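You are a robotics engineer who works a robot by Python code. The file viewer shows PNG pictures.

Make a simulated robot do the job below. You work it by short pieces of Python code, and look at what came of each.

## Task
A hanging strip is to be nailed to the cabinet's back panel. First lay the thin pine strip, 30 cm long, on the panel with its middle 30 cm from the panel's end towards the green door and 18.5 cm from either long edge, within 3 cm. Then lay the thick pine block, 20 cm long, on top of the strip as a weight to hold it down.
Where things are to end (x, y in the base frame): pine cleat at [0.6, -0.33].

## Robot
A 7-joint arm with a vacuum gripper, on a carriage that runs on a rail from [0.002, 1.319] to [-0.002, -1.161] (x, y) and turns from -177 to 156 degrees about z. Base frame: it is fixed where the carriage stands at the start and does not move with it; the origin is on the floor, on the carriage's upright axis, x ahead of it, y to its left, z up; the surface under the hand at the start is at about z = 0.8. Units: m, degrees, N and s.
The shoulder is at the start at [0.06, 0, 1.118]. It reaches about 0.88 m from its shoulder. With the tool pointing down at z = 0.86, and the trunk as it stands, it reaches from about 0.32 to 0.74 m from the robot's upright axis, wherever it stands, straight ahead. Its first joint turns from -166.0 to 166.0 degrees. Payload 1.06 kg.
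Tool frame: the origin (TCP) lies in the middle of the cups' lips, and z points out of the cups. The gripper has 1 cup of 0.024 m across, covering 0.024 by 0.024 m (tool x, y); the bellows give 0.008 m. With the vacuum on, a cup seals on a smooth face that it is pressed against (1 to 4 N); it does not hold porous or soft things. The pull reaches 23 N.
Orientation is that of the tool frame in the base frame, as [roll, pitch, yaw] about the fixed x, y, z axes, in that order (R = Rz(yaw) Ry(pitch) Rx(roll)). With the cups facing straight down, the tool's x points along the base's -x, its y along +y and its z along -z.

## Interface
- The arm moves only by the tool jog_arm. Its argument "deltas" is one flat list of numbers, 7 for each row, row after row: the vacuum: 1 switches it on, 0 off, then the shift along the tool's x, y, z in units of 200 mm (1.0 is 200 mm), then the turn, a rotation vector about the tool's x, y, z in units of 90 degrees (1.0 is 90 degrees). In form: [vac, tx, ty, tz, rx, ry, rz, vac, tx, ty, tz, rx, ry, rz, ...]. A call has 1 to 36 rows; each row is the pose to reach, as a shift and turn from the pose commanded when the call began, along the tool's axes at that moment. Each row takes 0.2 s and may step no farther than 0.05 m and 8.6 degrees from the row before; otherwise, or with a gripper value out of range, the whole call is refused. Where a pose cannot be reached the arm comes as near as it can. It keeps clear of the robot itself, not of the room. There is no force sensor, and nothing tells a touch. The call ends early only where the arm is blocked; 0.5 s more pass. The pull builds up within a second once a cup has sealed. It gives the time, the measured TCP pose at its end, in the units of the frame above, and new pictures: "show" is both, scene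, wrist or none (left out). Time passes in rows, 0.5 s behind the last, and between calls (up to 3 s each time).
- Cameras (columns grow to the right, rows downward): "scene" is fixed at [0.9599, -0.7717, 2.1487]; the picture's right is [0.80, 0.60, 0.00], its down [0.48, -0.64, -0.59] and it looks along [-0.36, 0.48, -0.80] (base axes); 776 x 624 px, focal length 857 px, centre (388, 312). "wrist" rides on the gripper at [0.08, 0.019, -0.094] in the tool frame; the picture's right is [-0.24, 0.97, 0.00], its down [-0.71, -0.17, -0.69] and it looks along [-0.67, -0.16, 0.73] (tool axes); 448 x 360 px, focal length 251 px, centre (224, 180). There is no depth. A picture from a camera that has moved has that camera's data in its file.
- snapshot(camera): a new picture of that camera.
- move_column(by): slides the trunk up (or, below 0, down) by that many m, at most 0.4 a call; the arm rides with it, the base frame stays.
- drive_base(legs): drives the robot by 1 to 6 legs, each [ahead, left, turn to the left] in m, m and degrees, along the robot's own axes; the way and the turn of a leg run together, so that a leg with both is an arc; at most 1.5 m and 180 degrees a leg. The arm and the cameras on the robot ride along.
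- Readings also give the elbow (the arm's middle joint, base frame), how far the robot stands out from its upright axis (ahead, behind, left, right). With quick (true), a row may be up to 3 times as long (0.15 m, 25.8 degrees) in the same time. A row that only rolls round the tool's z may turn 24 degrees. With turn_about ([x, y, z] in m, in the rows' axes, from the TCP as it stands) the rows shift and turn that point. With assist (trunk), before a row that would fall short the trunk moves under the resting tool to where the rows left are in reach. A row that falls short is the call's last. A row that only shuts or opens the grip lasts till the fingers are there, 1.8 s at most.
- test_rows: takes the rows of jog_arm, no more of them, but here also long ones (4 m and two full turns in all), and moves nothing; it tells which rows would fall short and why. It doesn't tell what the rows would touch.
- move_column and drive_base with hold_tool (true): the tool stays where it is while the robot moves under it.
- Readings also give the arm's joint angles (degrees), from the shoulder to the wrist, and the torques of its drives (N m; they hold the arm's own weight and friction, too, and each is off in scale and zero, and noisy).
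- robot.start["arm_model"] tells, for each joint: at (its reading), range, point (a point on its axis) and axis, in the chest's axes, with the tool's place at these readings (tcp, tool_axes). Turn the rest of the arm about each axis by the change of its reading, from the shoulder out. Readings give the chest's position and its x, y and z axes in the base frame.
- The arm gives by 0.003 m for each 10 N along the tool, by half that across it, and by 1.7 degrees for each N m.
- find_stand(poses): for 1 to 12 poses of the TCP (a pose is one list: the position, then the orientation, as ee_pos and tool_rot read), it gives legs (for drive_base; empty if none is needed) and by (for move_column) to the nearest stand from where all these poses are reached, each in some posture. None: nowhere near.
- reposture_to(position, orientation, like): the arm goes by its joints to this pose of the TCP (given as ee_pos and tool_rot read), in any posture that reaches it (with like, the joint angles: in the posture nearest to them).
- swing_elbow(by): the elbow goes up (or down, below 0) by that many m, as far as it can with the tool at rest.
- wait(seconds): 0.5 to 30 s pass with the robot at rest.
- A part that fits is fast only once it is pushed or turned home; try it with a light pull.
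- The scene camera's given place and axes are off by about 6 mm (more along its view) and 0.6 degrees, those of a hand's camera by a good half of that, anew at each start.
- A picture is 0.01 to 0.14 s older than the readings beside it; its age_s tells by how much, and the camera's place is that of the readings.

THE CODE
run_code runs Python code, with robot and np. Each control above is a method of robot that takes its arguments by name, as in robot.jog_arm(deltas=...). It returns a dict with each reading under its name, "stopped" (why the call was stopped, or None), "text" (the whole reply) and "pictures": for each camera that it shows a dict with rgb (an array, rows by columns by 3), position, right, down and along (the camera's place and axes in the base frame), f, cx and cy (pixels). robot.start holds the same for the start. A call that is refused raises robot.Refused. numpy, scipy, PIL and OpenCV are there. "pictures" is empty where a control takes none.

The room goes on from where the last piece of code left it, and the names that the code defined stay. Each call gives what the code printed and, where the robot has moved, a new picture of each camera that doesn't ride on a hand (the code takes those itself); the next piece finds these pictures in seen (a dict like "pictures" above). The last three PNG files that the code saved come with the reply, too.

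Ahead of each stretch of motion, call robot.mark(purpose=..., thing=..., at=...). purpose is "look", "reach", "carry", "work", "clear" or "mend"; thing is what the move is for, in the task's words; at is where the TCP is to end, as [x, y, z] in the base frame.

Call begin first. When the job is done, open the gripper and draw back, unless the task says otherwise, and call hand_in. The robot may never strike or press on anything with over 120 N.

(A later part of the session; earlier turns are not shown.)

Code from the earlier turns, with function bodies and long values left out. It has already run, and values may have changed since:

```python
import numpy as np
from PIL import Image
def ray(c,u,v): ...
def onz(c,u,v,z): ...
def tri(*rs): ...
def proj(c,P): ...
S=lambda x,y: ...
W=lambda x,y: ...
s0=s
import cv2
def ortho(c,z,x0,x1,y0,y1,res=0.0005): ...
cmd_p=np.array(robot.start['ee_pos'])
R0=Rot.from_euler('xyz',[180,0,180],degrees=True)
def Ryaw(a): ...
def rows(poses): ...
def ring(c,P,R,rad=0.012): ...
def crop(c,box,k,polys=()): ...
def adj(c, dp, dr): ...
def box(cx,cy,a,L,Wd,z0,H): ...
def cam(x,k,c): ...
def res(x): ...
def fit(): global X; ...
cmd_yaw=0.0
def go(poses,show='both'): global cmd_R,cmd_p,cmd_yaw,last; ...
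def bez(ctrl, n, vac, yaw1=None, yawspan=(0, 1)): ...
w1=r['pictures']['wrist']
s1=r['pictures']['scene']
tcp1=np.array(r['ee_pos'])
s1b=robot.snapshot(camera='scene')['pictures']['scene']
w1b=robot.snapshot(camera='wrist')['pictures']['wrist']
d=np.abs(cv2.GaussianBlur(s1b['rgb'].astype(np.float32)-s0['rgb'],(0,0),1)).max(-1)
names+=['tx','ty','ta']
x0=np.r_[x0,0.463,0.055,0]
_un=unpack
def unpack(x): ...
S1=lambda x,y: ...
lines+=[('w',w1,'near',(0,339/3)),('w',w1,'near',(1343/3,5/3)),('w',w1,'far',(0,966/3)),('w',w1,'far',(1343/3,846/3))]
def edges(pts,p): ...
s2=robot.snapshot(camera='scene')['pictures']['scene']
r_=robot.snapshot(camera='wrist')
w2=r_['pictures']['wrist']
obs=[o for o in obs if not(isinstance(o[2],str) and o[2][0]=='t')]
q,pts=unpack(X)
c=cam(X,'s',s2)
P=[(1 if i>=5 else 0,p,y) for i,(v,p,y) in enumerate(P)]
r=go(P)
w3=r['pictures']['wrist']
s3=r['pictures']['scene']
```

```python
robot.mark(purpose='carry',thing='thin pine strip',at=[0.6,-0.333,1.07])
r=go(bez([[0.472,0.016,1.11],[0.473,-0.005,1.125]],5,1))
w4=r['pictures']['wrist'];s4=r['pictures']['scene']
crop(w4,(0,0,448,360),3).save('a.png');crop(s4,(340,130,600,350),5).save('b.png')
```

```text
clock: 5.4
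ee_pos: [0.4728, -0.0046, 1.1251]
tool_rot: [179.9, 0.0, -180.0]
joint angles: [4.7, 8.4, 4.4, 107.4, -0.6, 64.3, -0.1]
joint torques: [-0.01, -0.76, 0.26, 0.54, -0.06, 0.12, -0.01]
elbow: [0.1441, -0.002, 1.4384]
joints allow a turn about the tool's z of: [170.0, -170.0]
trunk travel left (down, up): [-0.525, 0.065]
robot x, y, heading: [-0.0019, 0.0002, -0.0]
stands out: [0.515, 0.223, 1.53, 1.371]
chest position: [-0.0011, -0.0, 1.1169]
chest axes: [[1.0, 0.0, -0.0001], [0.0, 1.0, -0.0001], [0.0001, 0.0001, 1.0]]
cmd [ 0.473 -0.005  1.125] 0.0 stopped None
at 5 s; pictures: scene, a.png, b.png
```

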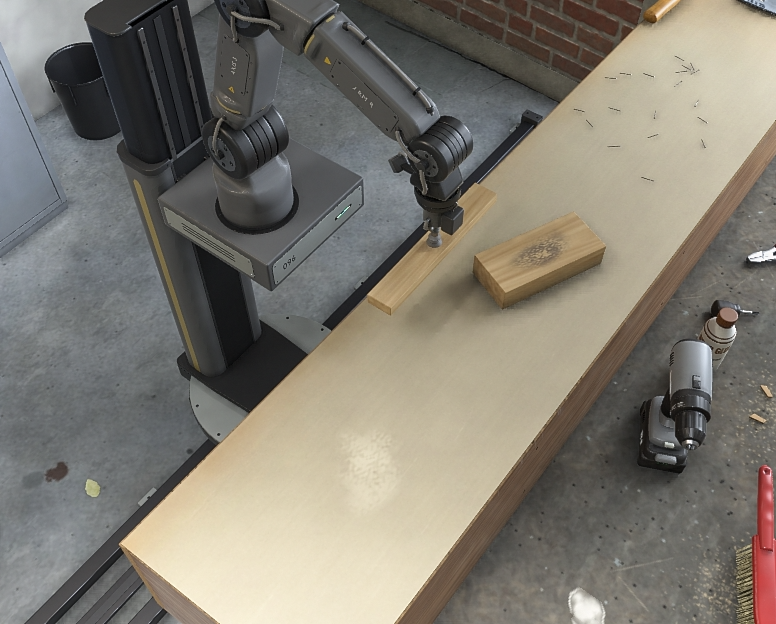

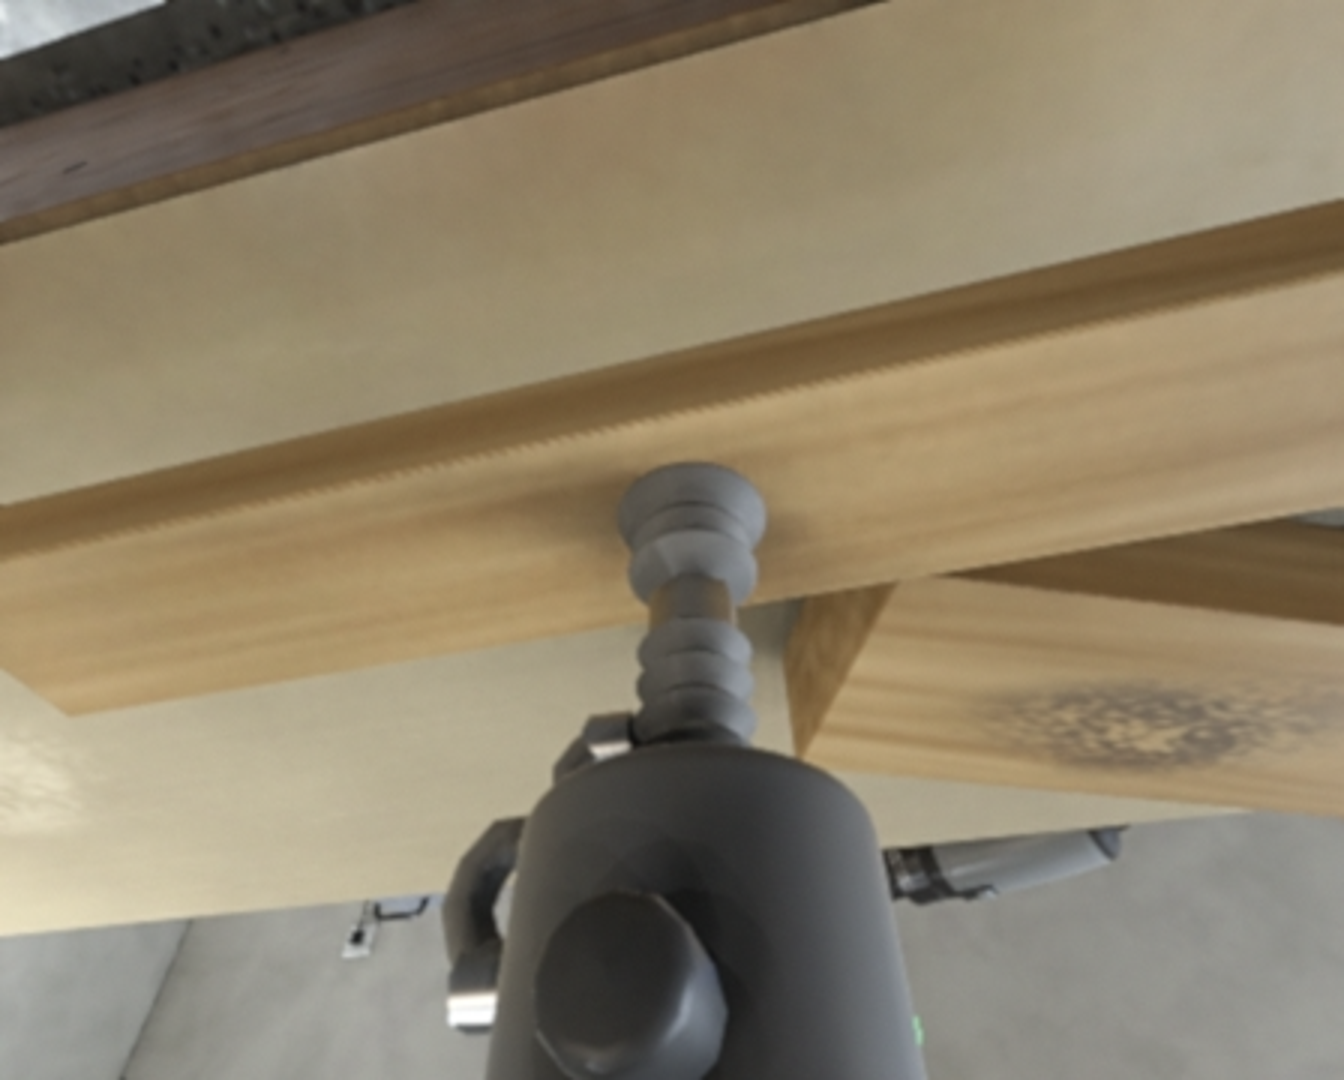

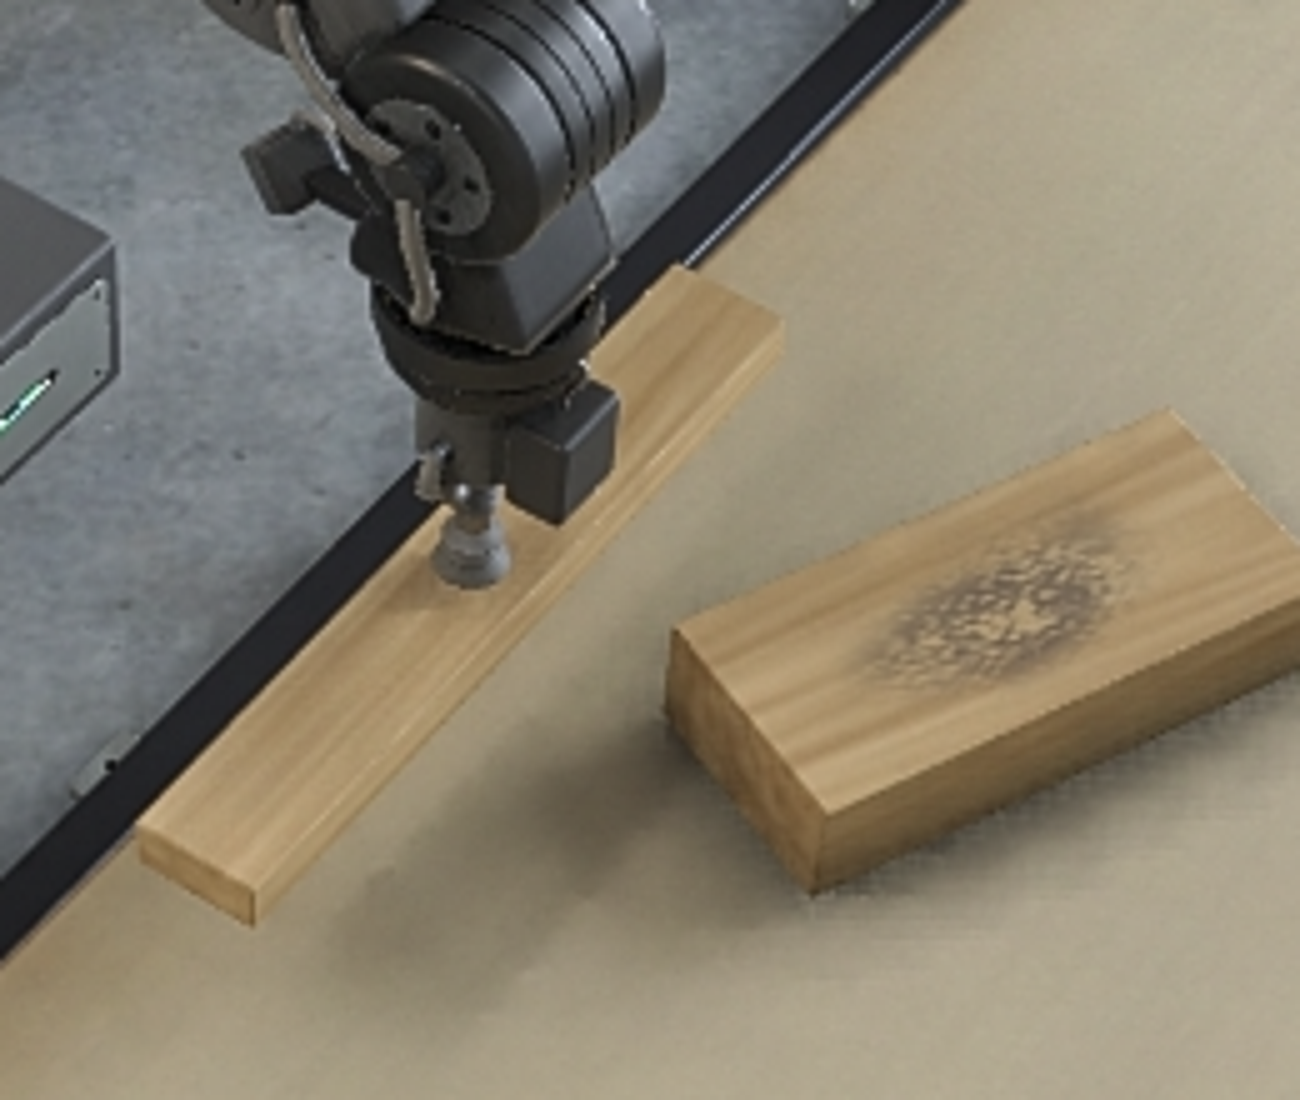

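```python
robot.mark(purpose='carry',thing='thin pine strip',at=[0.599,-0.334,1.07])
P=bez([[0.48,-0.15,1.135],[0.599,-0.334,1.14],[0.599,-0.334,1.115],[0.599,-0.334,1.0695]],16,1,-0.7)
print(np.round([p for v,p,y in P],3))
r=go(P)
w5=r['pictures']['wrist'];s5=r['pictures']['scene']
crop(w5,(0,0,448,360),3).save('a.png');crop(s5,(230,300,530,580),4).save('b.png')
```

```text
[[ 0.473 -0.009  1.125]
 [ 0.474 -0.02   1.126]
 [ 0.476 -0.037  1.127]
 [ 0.481 -0.061  1.128]
 [ 0.488 -0.09   1.13 ]
 [ 0.498 -0.122  1.131]
 [ 0.51  -0.156  1.132]
 [ 0.525 -0.191  1.132]
 [ 0.54  -0.226  1.131]
 [ 0.557 -0.258  1.128]
 [ 0.572 -0.288  1.124]
 [ 0.586 -0.312  1.115]
 [ 0.596 -0.329  1.101]
 [ 0.599 -0.334  1.084]
 [ 0.599 -0.334  1.073]
 [ 0.599 -0.334  1.07 ]]
clock: 8.8
ee_pos: [0.5993, -0.331, 1.0705]
tool_rot: [-179.8, 0.1, 179.5]
joint angles: [29.6, 52.2, -4.6, 47.9, 3.6, 79.8, -32.6]
joint torques: [-0.16, -4.08, 0.07, 4.09, -0.07, 0.16, -0.01]
elbow: [0.3074, -0.143, 1.2934]
joints allow a turn about the tool's z of: [220.0, -150.0]
trunk travel left (down, up): [-0.525, 0.065]
robot x, y, heading: [-0.0019, 0.0002, -0.0]
stands out: [0.652, 0.223, 1.53, 1.371]
chest position: [-0.0013, 0.0001, 1.117]
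chest axes: [[1.0, 0.0001, 0.0001], [-0.0001, 1.0, -0.0002], [-0.0001, 0.0002, 1.0]]
cmd [ 0.599  -0.334   1.0695] -0.7 stopped None
at 9 s; pictures: scene, a.png, b.png
```

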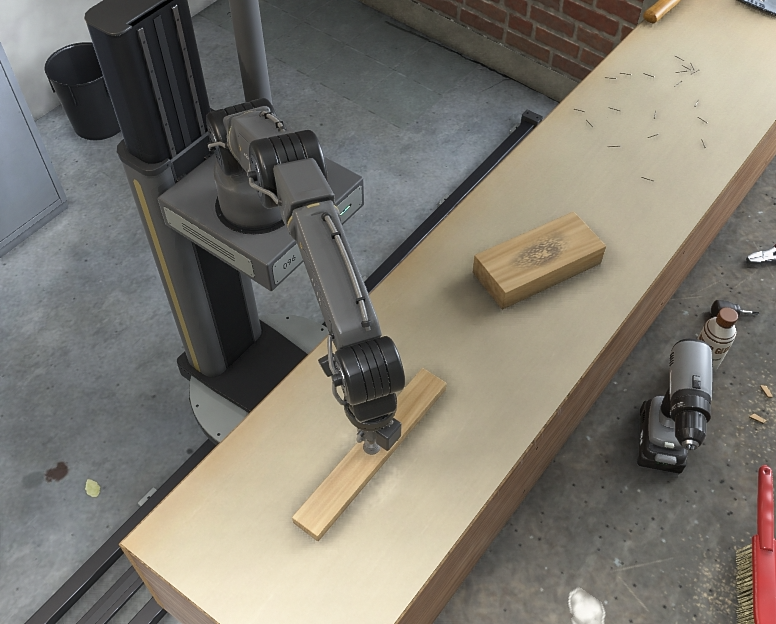

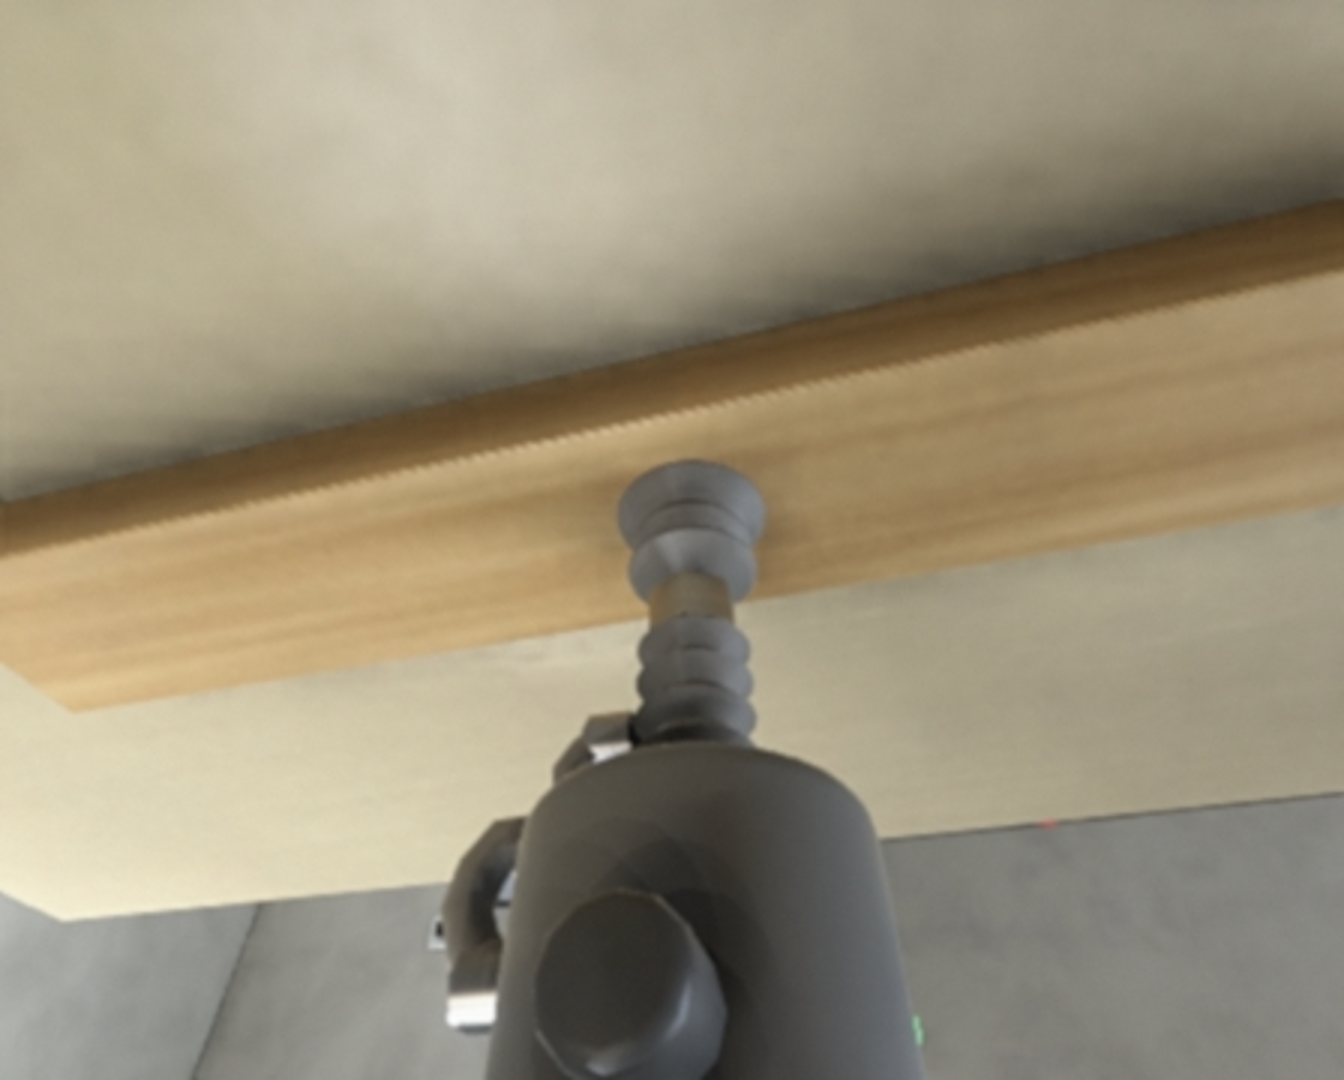

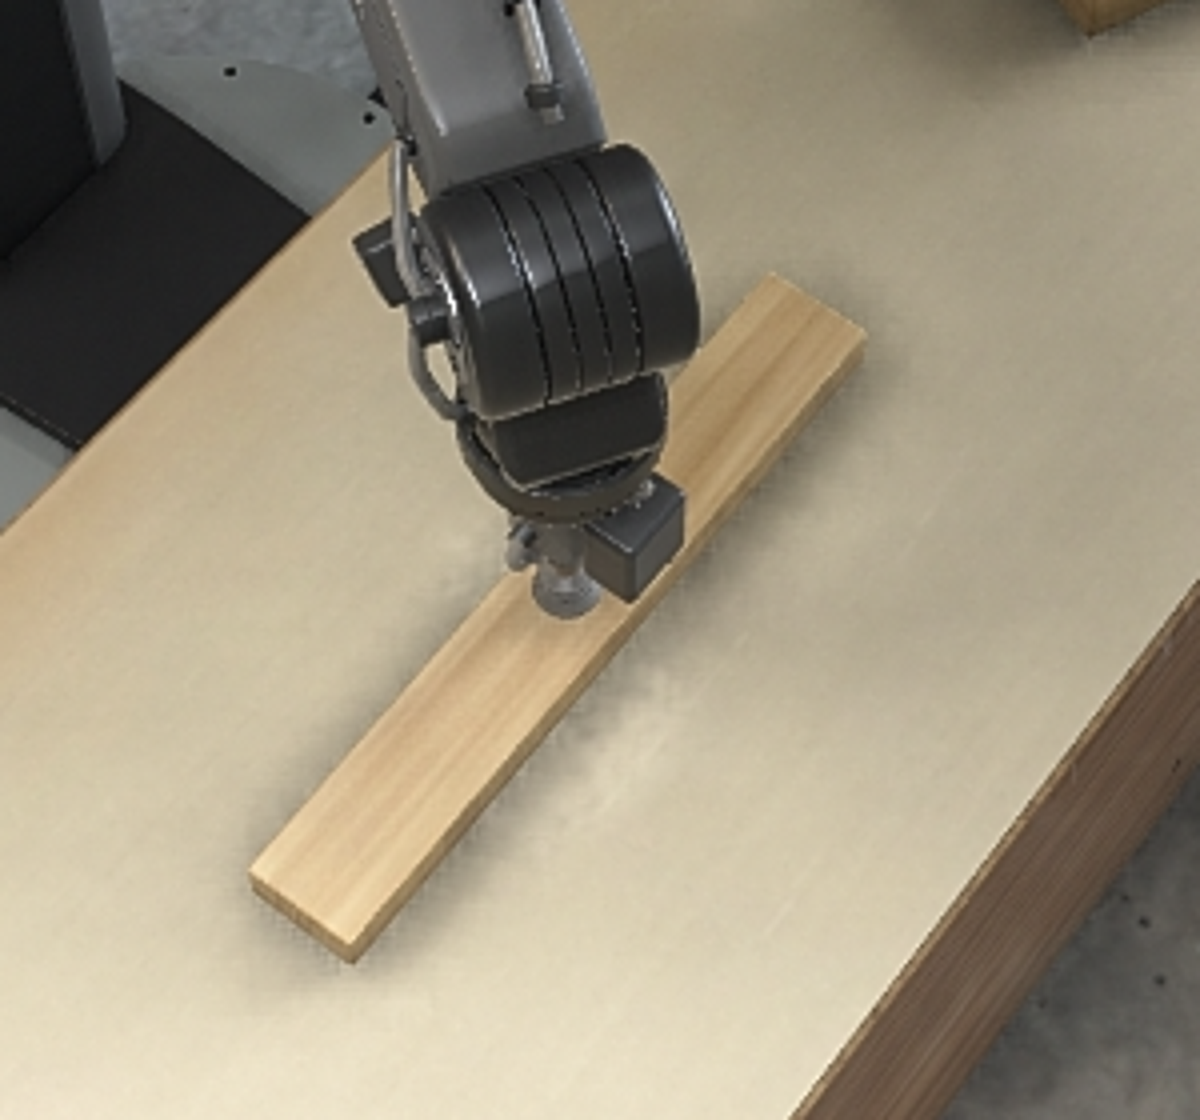

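```python
robot.mark(purpose='clear',thing='thin pine strip',at=[0.599,-0.334,1.07])
r=go([(0,cmd_p.copy(),cmd_yaw)],show='none') if False else None
rel=[(0,cmd_p.copy(),cmd_yaw)]*3
P=bez([[0.599,-0.334,1.15],[0.60,-0.25,1.17],[0.608,0.08,1.18],[0.608,0.106,1.13]],17,0)
print(np.round([p for v,p,y in P],3))
print(robot.test_rows(deltas=rows(rel+P))['text'])
```

```text
[[ 0.599 -0.334  1.074]
 [ 0.599 -0.332  1.086]
 [ 0.599 -0.325  1.104]
 [ 0.599 -0.306  1.124]
 [ 0.6   -0.276  1.138]
 [ 0.601 -0.239  1.149]
 [ 0.602 -0.198  1.156]
 [ 0.603 -0.154  1.16 ]
 [ 0.604 -0.109  1.163]
 [ 0.604 -0.065  1.163]
 [ 0.605 -0.023  1.162]
 [ 0.606  0.016  1.159]
 [ 0.607  0.049  1.154]
 [ 0.607  0.075  1.148]
 [ 0.608  0.094  1.141]
 [ 0.608  0.104  1.133]
 [ 0.608  0.106  1.13 ]]
every row is in reach
at 9 s; pictures: scene
```

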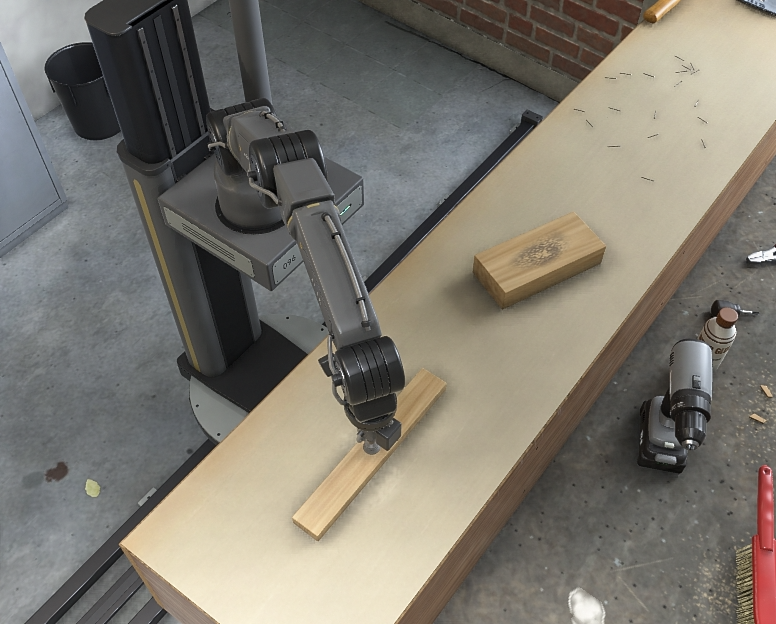

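```python
robot.mark(purpose='clear',thing='thin pine strip',at=[0.599,-0.334,1.07])
r=go([(0,cmd_p.copy(),cmd_yaw)]*2,show='none')
robot.mark(purpose='reach',thing='thick pine block',at=[0.608,0.107,1.094])
r=go(P)
w6=r['pictures']['wrist'];s6=r['pictures']['scene'];tcp6=np.array(r['ee_pos'])
q,pts=unpack(X)
c=cam(X,'w',w6);crop(w6,(0,0,448,360),3,[[proj(c,P_) for P_ in e] for e in edges(pts,'b')]+[ring(c,tcp6,R0)]).save('a.png')
c=cam(X,'s',s6);crop(s6,(420,150,640,330),6,[[proj(c,P_) for P_ in e] for e in edges(pts,'b')]+[ring(c,tcp6,R0)]).save('b.png')
```

```text
clock: 9.8
ee_pos: [0.6002, -0.3335, 1.0688]
tool_rot: [-179.8, 0.1, 179.1]
joint angles: [29.6, 52.2, -4.7, 48.2, 3.7, 79.5, -32.1]
joint torques: [0.07, -23.31, -0.17, -9.36, -0.02, 0.11, -0.05]
elbow: [0.3074, -0.143, 1.2934]
joints allow a turn about the tool's z of: [220.0, -150.0]
trunk travel left (down, up): [-0.525, 0.065]
robot x, y, heading: [-0.0019, 0.0002, -0.0]
stands out: [0.652, 0.223, 1.53, 1.371]
chest position: [-0.0012, -0.0001, 1.1169]
chest axes: [[1.0, 0.0, 0.0], [0.0, 1.0, 0.0], [0.0, 0.0, 1.0]]
cmd [ 0.599  -0.334   1.0695] -0.7 stopped None
clock: 13.5
ee_pos: [0.6103, 0.1094, 1.1305]
tool_rot: [-179.8, 0.1, 179.0]
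joint angles: [-10.3, 33.3, 1.4, 70.4, -1.0, 76.2, 12.6]
joint torques: [0.24, -20.28, 0.44, -9.52, 0.03, -0.11, -0.09]
elbow: [0.2685, 0.0386, 1.372]
joints allow a turn about the tool's z of: [170.0, -200.0]
trunk travel left (down, up): [-0.525, 0.065]
robot x, y, heading: [-0.0019, 0.0002, -0.0]
stands out: [0.654, 0.223, 1.53, 1.371]
chest position: [-0.0012, -0.0001, 1.1169]
chest axes: [[1.0, 0.0, 0.0], [0.0, 1.0, 0.0], [0.0, 0.0, 1.0]]
cmd [0.608 0.106 1.13 ] -0.7 stopped None
at 14 s; pictures: scene, a.png, b.png
```

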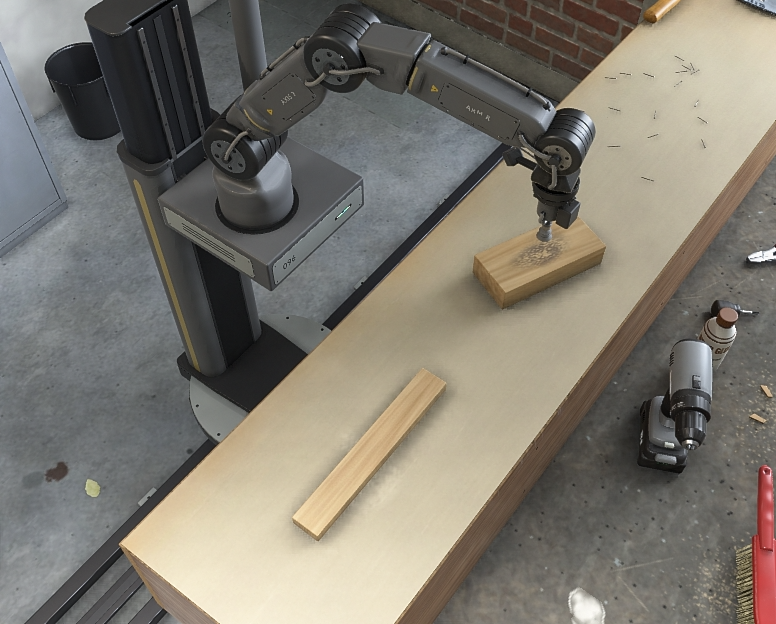

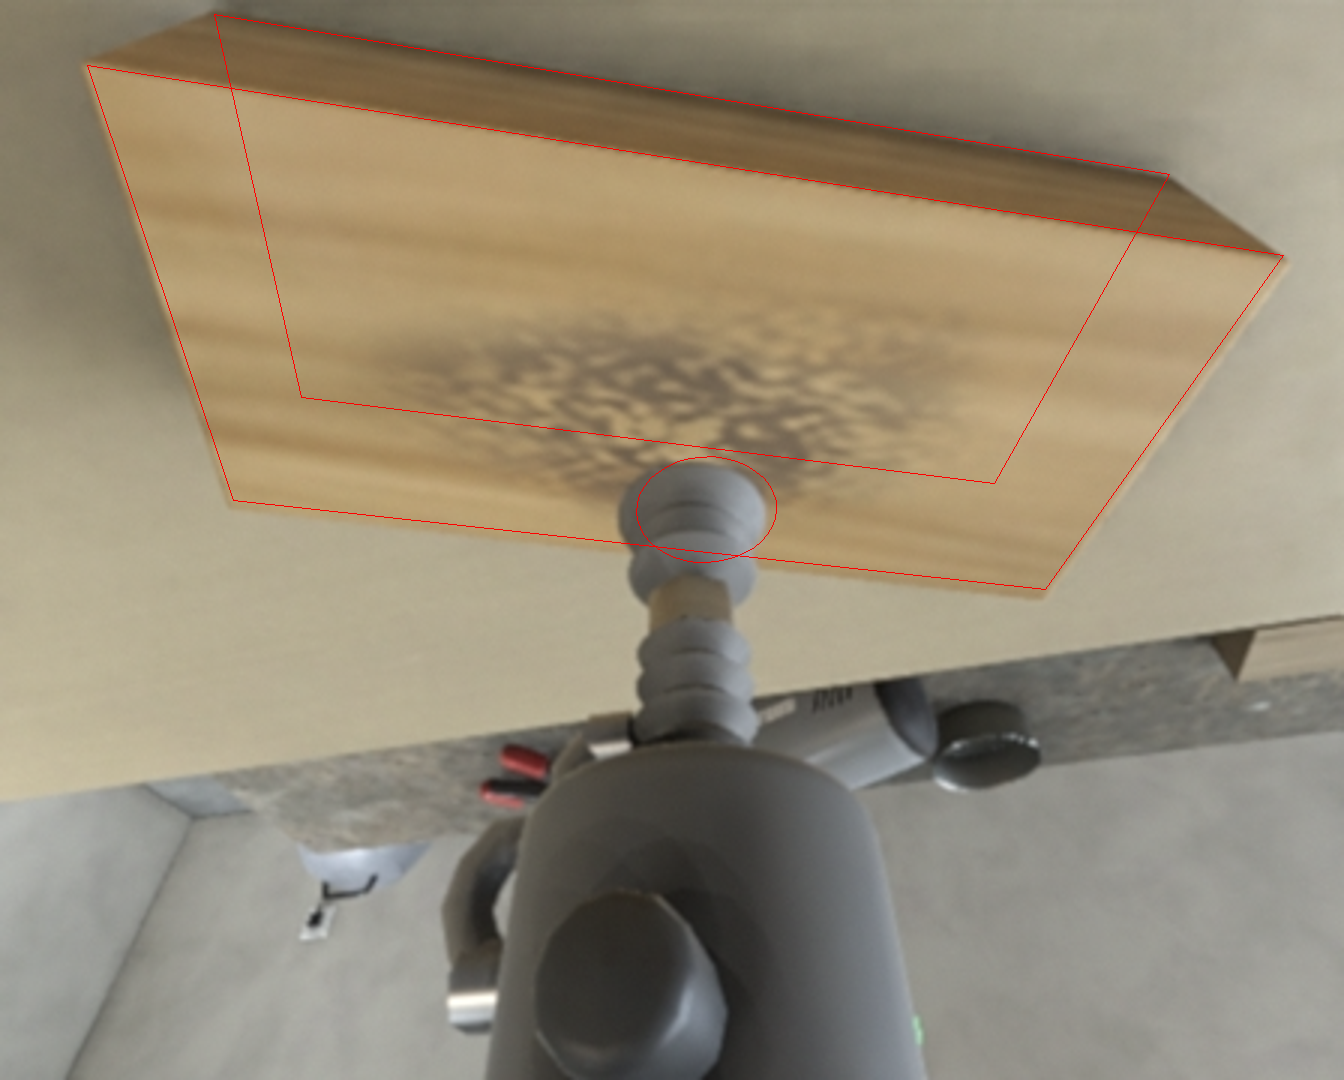

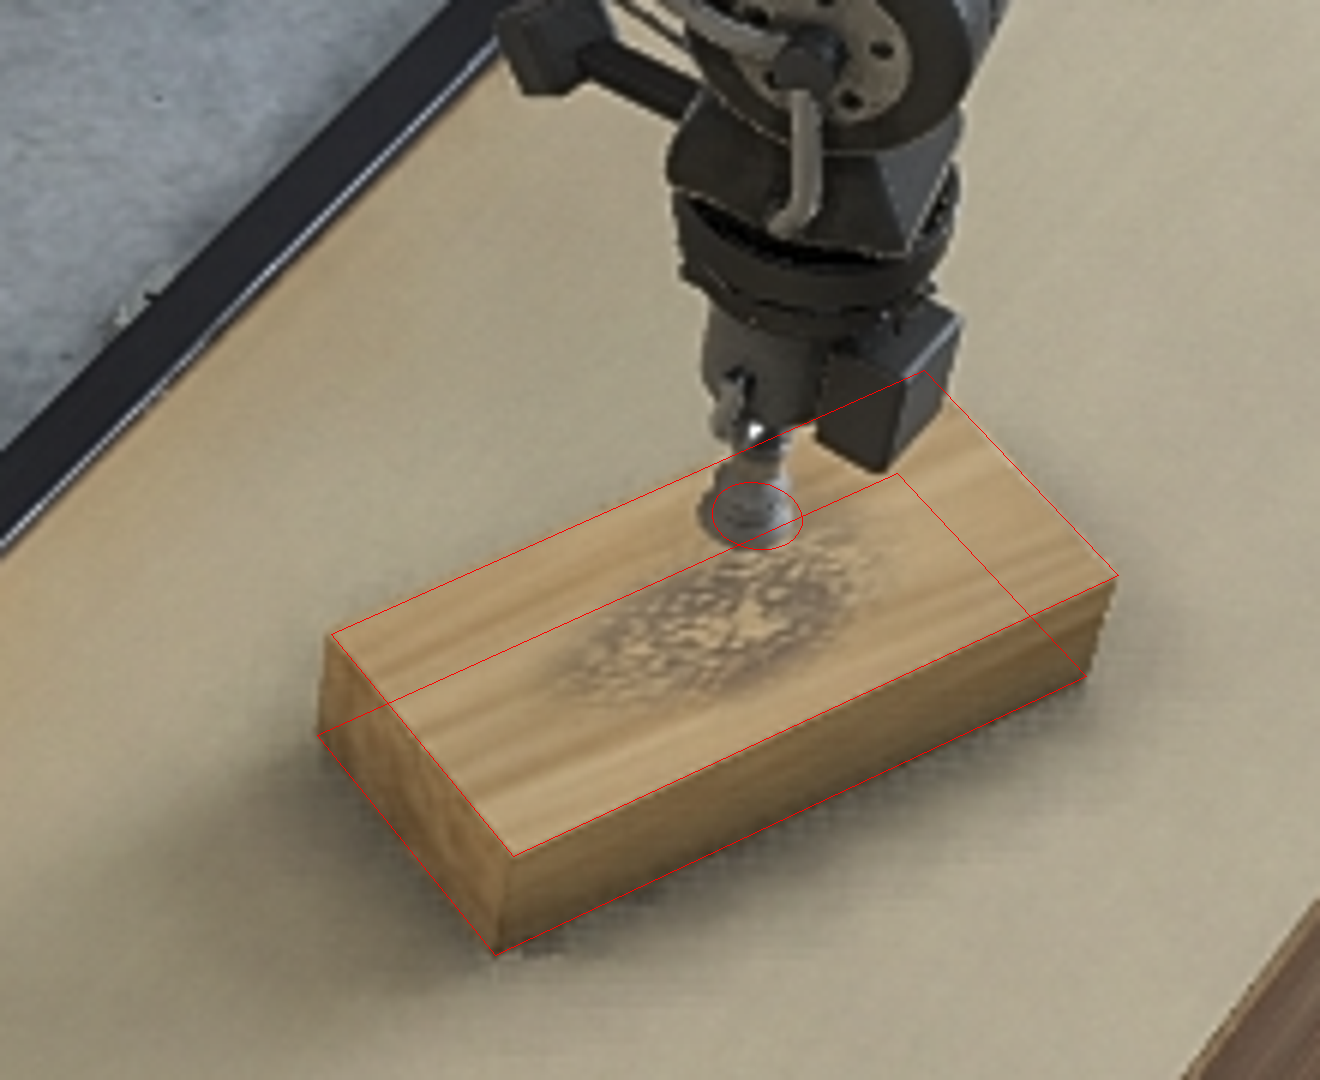

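```python
s7=robot.snapshot(camera='scene')['pictures']['scene'];w7=robot.snapshot(camera='wrist')['pictures']['wrist']
print(w6['position'],w7['position'])
print(np.abs(cv2.GaussianBlur(s7['rgb'].astype(np.float32)-s6['rgb'],(0,0),1.5)).max(),np.abs(cv2.GaussianBlur(w7['rgb'].astype(np.float32)-w6['rgb'],(0,0),1.5)).max())
crop(w7,(0,0,448,360),3).save('a.png')
crop(s7,(270,350,470,560),6).save('b.png')
```

```text
[0.528  0.1288 1.2244] [0.528  0.1288 1.2244]
1.6072404 3.7515652
at 14 s; pictures: a.png, b.png
```

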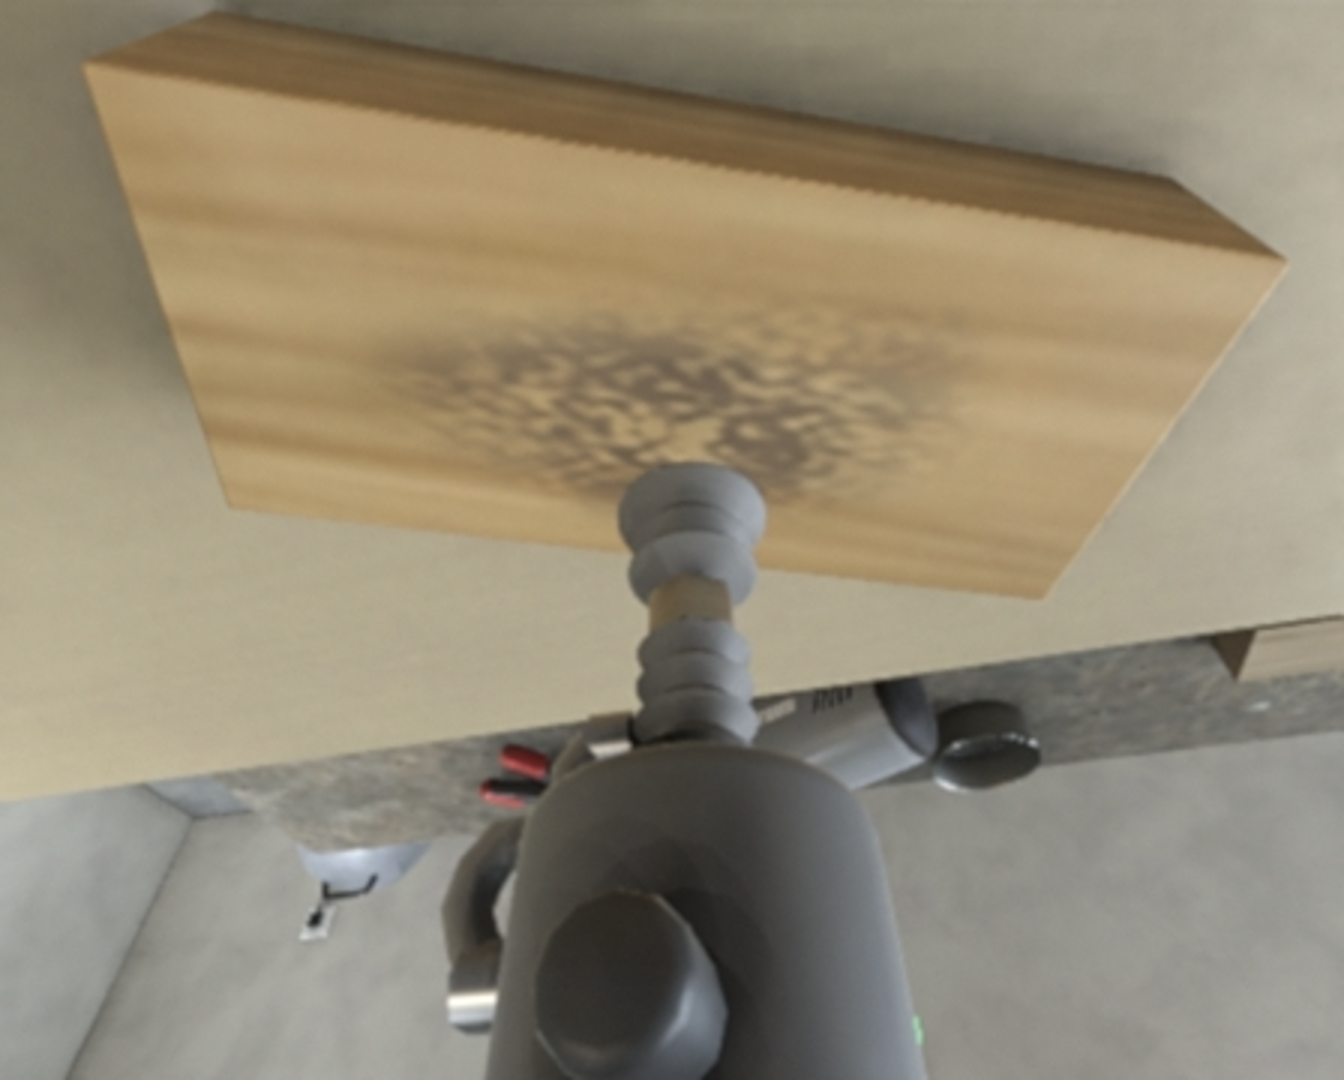

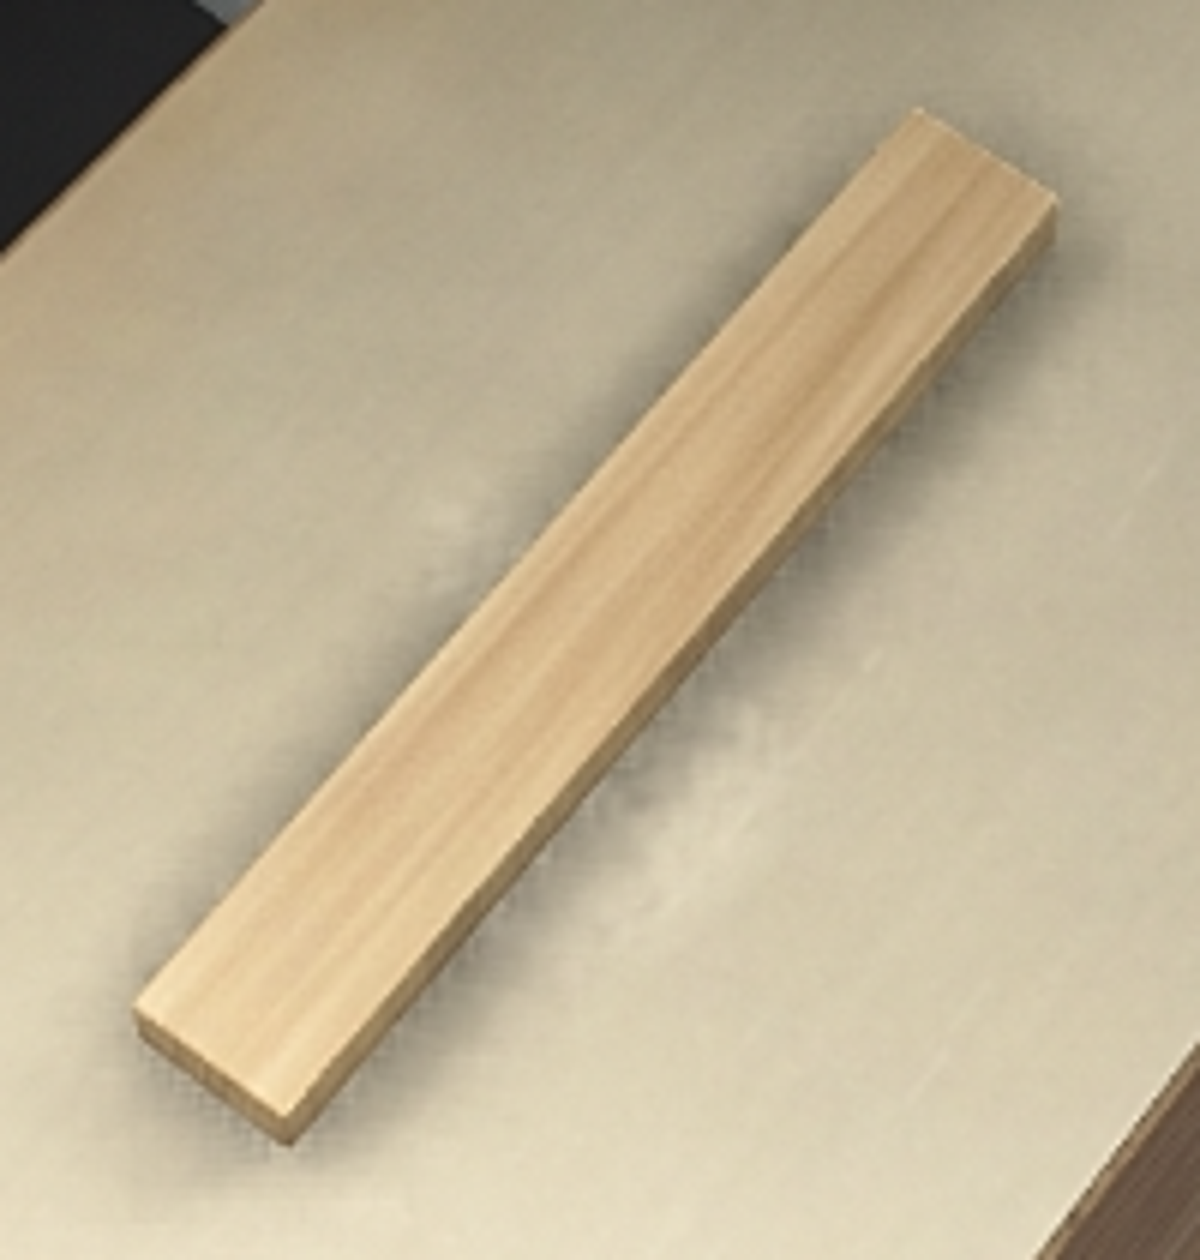

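```python
names+=['ux','uy','ua'];x0=np.r_[x0,0.6,-0.333,0]
_un2=unpack
def unpack(x):
    q,pts=_un2(x)
    pts.update({'u'+k:v for k,v in box(q['ux'],q['uy'],q['ua'],q['sL'],q['sW'],q['zp'],q['sH']).items()})
    return q,pts
for n,xy in {'uA':(134,1008),'uB':(287,1117),'uC':(1060,199),'uD':(919,106),'uB_':(289,1148)}.items(): obs.append(('s',s7,n,(270+xy[0]/6,350+xy[1]/6),0.6))
for n,xy in {'bA':(84,64),'bB':(229,506),'bC':(1043,600),'bD':(1290,260),'bA_':(214,12),'bD_':(1170,177)}.items(): obs.append(('w',w7,n,W(*xy),1.0))
obs.append(('s',s7,tcp6,(420+749/6,150+516/6),0.9))
obs.append(('s',s5,np.array([0.6,-0.333,1.070]),(230+566/4,300+592/4),0.9))
lines+=[('w',w7,'far',(0,802/3)),('w',w7,'far',(1343/3,614/3)),('w',w5,'far',(62/3,921/3)),('w',w5,'end',(62/3,921/3)),('w',w5,'far',(1343/3,792/3))]
fit()
```

```text
cams [-0.002   0.0003 -0.0067] [ 0.3031 -0.1358 -0.533 ] [-0.0026  0.0014 -0.003 ] [-0.1034 -0.4616  0.0432]
zp 1.0526 +- 0.0007
sx 0.4573 +- 0.0006
sy 0.0729 +- 0.0006
sa -0.0057 +- 0.1465
sW 0.0432 +- 0.0004
sH 0.0195 +- 0.0004
bx 0.6087 +- 0.0006
by 0.1069 +- 0.0004
ba -23.434 +- 0.1254
bW 0.0884 +- 0.0005
bH 0.0436 +- 0.0004
xn 0.4217 +- 0.0006
xf 0.7756 +- 0.0009
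ye -0.6338 +- 0.0018
pa -0.542 +- 0.1018
sL 0.2978 +- 0.0006
bL 0.1995 +- 0.0005
tx 0.473 +- 0.0005
ty 0.0175 +- 0.0004
ta 0.6172 +- 0.1385
ux 0.6023 +- 0.0009
uy -0.3307 +- 0.0009
ua 0.0627 +- 0.1852
rms 0.8636022926223843 [ 1.1 -0.8  0.2 -0.2  0.2 -0.5 -1.7 -0.8  0.3  0.3  0.5  0.5  0.4 -1.5
 -0.5 -0.1  1.6 -0.4 -0.2 -0.6 -0.6  1.3 -0.5 -0.2  0.1  0.1  0.  -0.2
 -1.6  1.1 -1.1  0.8 -0.5  0.8  1.  -2.1  0.8 -0.3  1.3  0.4  0.1  0.2
 -1.2 -1.2  0.5 -0.5  0.6  0.1 -0.  -0.1 -0.9 -0.4 -0.7  0.1 -0.2  0.3
  0.5  0.4 -1.5  0.3  0.5  0.5  1.5 -0.8 -0.1  0.4 -1.4  0.6 -1.9  0.1
 -1.1  0.8 -0.5  1.3  1.   0.4 -0.8 -0.3  0.1  0.   2.3  0.8  0.6 -1.1
 -0.5 -0.2 -0.2 -0.2 -0.4  1.   0.4  0.7  0.1  0.3  0.8 -0.7  0.4 -1.9
 -1.1 -0.2 -0.1  0.4 -0.  -0.3  1.3  0.  -0.1 -0.4  0.4 -1.3 -2.   3.2
 -2.1 -0.8  0.4  0.4  0.5  0.6  0.2 -1.4  0.7 -0.5  0.7  0.7 -0.2  0.
  0.6 -0.  -1.5 -1.1 -0.4  0.1 -0.7  0.6 -0.3 -1.1 -0.9  0.5 -0.6 -0.3
 -1.5  0.1 -1.1 -0.3]
at 14 s; pictures: none, as the robot has not moved
```

```python
robot.mark(purpose='reach',thing='thick pine block',at=[0.609,0.107,1.093])
P=bez([[0.6075,0.1048,1.115],[0.6075,0.1048,1.0922]],5,0)
P=[(1 if i>=3 else 0,p,y) for i,(v,p,y) in enumerate(P)]
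r=go(P)
w8=r['pictures']['wrist'];s8=r['pictures']['scene'];tcp8=np.array(r['ee_pos'])
crop(w8,(0,0,448,360),3).save('a.png')
```

```text
clock: 14.7
ee_pos: [0.6074, 0.1069, 1.0955]
tool_rot: [-179.9, 0.2, 179.6]
joint angles: [-10.2, 34.3, 1.4, 74.7, -1.0, 70.8, 12.1]
joint torques: [0.29, 1.59, 0.22, 6.2, 0.02, 0.15, -0.07]
elbow: [0.2757, 0.0376, 1.3694]
joints allow a turn about the tool's z of: [180.0, -200.0]
trunk travel left (down, up): [-0.525, 0.065]
robot x, y, heading: [-0.0019, 0.0002, -0.0]
stands out: [0.652, 0.223, 1.53, 1.371]
chest position: [-0.0016, -0.0002, 1.1171]
chest axes: [[1.0, 0.0, 0.0004], [0.0, 1.0, 0.0001], [-0.0004, -0.0001, 1.0]]
cmd [0.6075 0.1048 1.0922] -0.7 stopped None
at 15 s; pictures: scene, a.png
```

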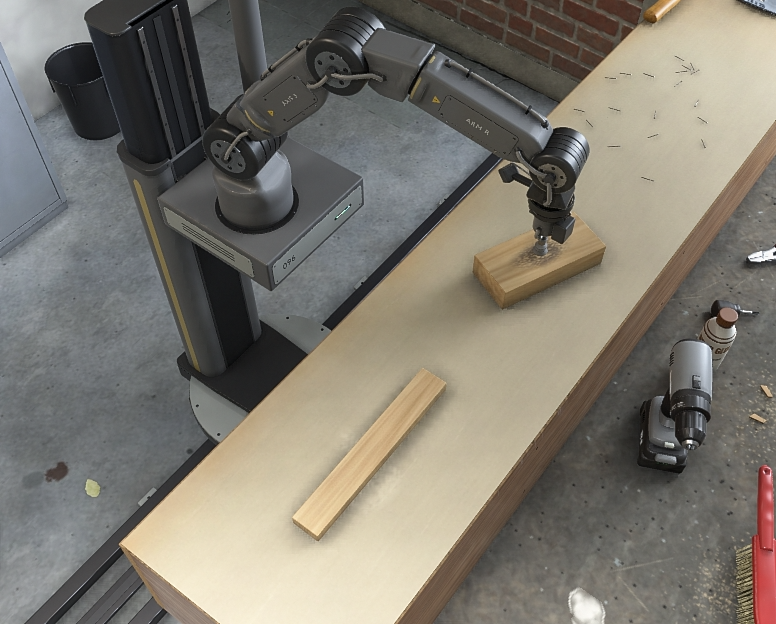

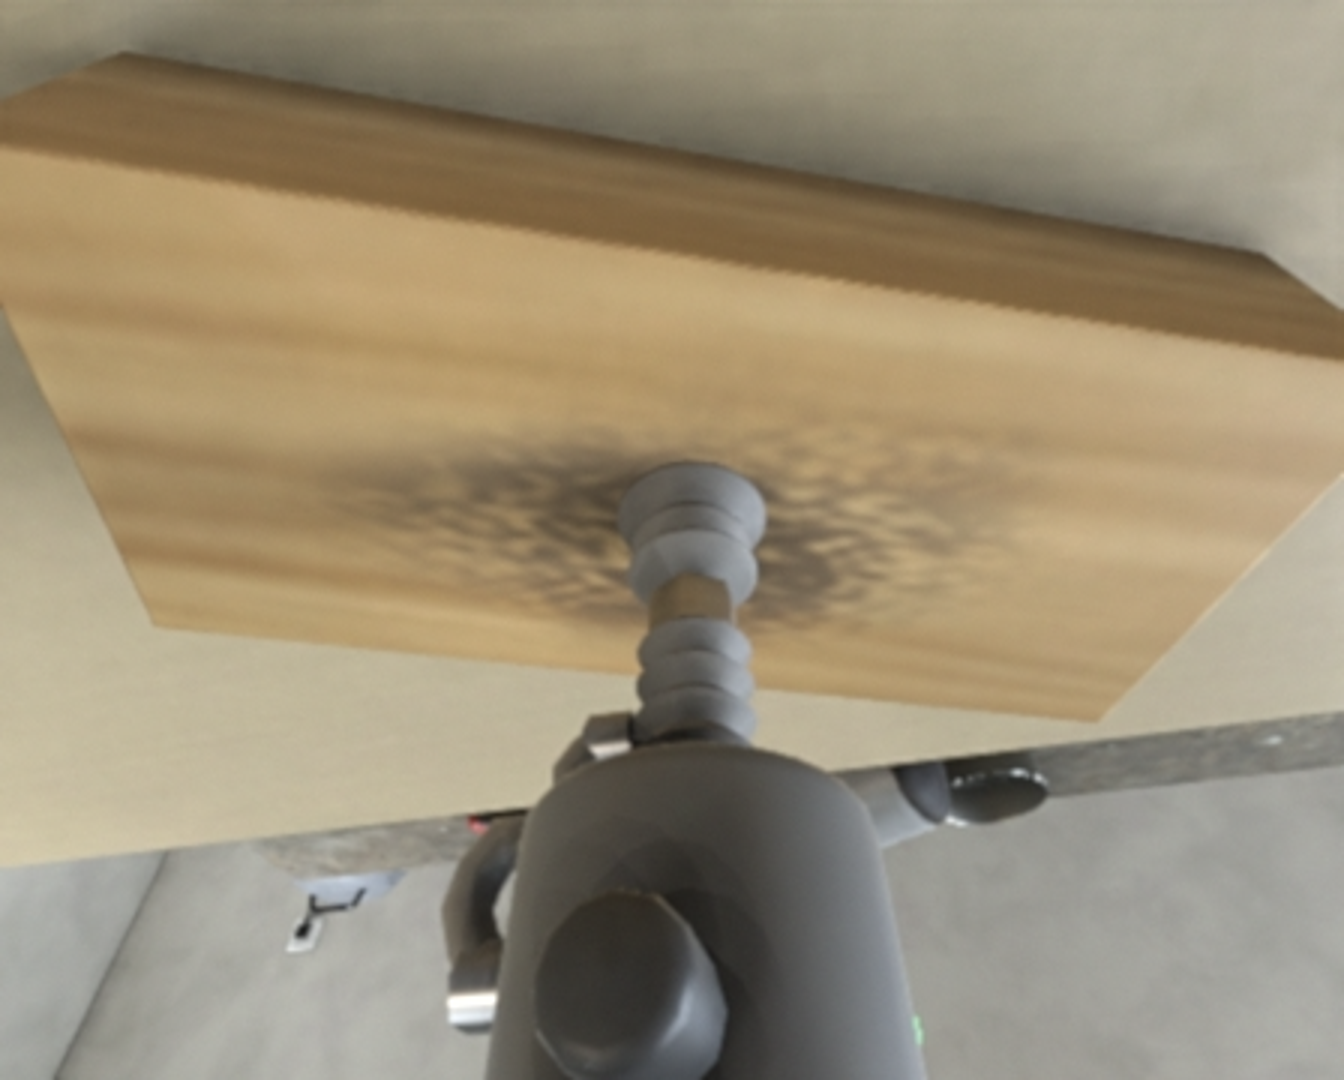

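```python
robot.mark(purpose='carry',thing='thick pine block',at=[0.601,-0.331,1.114])
r=go(bez([[0.6075,0.1048,1.13],[0.607,0.088,1.142]],6,1))
w9=r['pictures']['wrist'];s9=r['pictures']['scene']
crop(w9,(0,0,448,360),3).save('a.png');crop(s9,(420,150,640,330),5).save('b.png')
```

```text
clock: 16.2
ee_pos: [0.6076, 0.0877, 1.1422]
tool_rot: [-179.9, 0.1, 179.5]
joint angles: [-8.5, 32.1, 1.2, 70.4, -0.8, 77.4, 10.1]
joint torques: [0.01, -6.67, 0.2, 0.07, -0.03, 0.01, -0.02]
elbow: [0.2659, 0.0316, 1.379]
joints allow a turn about the tool's z of: [180.0, -200.0]
trunk travel left (down, up): [-0.525, 0.065]
robot x, y, heading: [-0.0019, 0.0002, -0.0]
stands out: [0.652, 0.223, 1.53, 1.371]
chest position: [-0.001, -0.0001, 1.1169]
chest axes: [[1.0, 0.0, -0.0002], [0.0, 1.0, 0.0], [0.0002, 0.0, 1.0]]
cmd [0.607 0.088 1.142] -0.7 stopped None
at 16 s; pictures: scene, a.png, b.png
```

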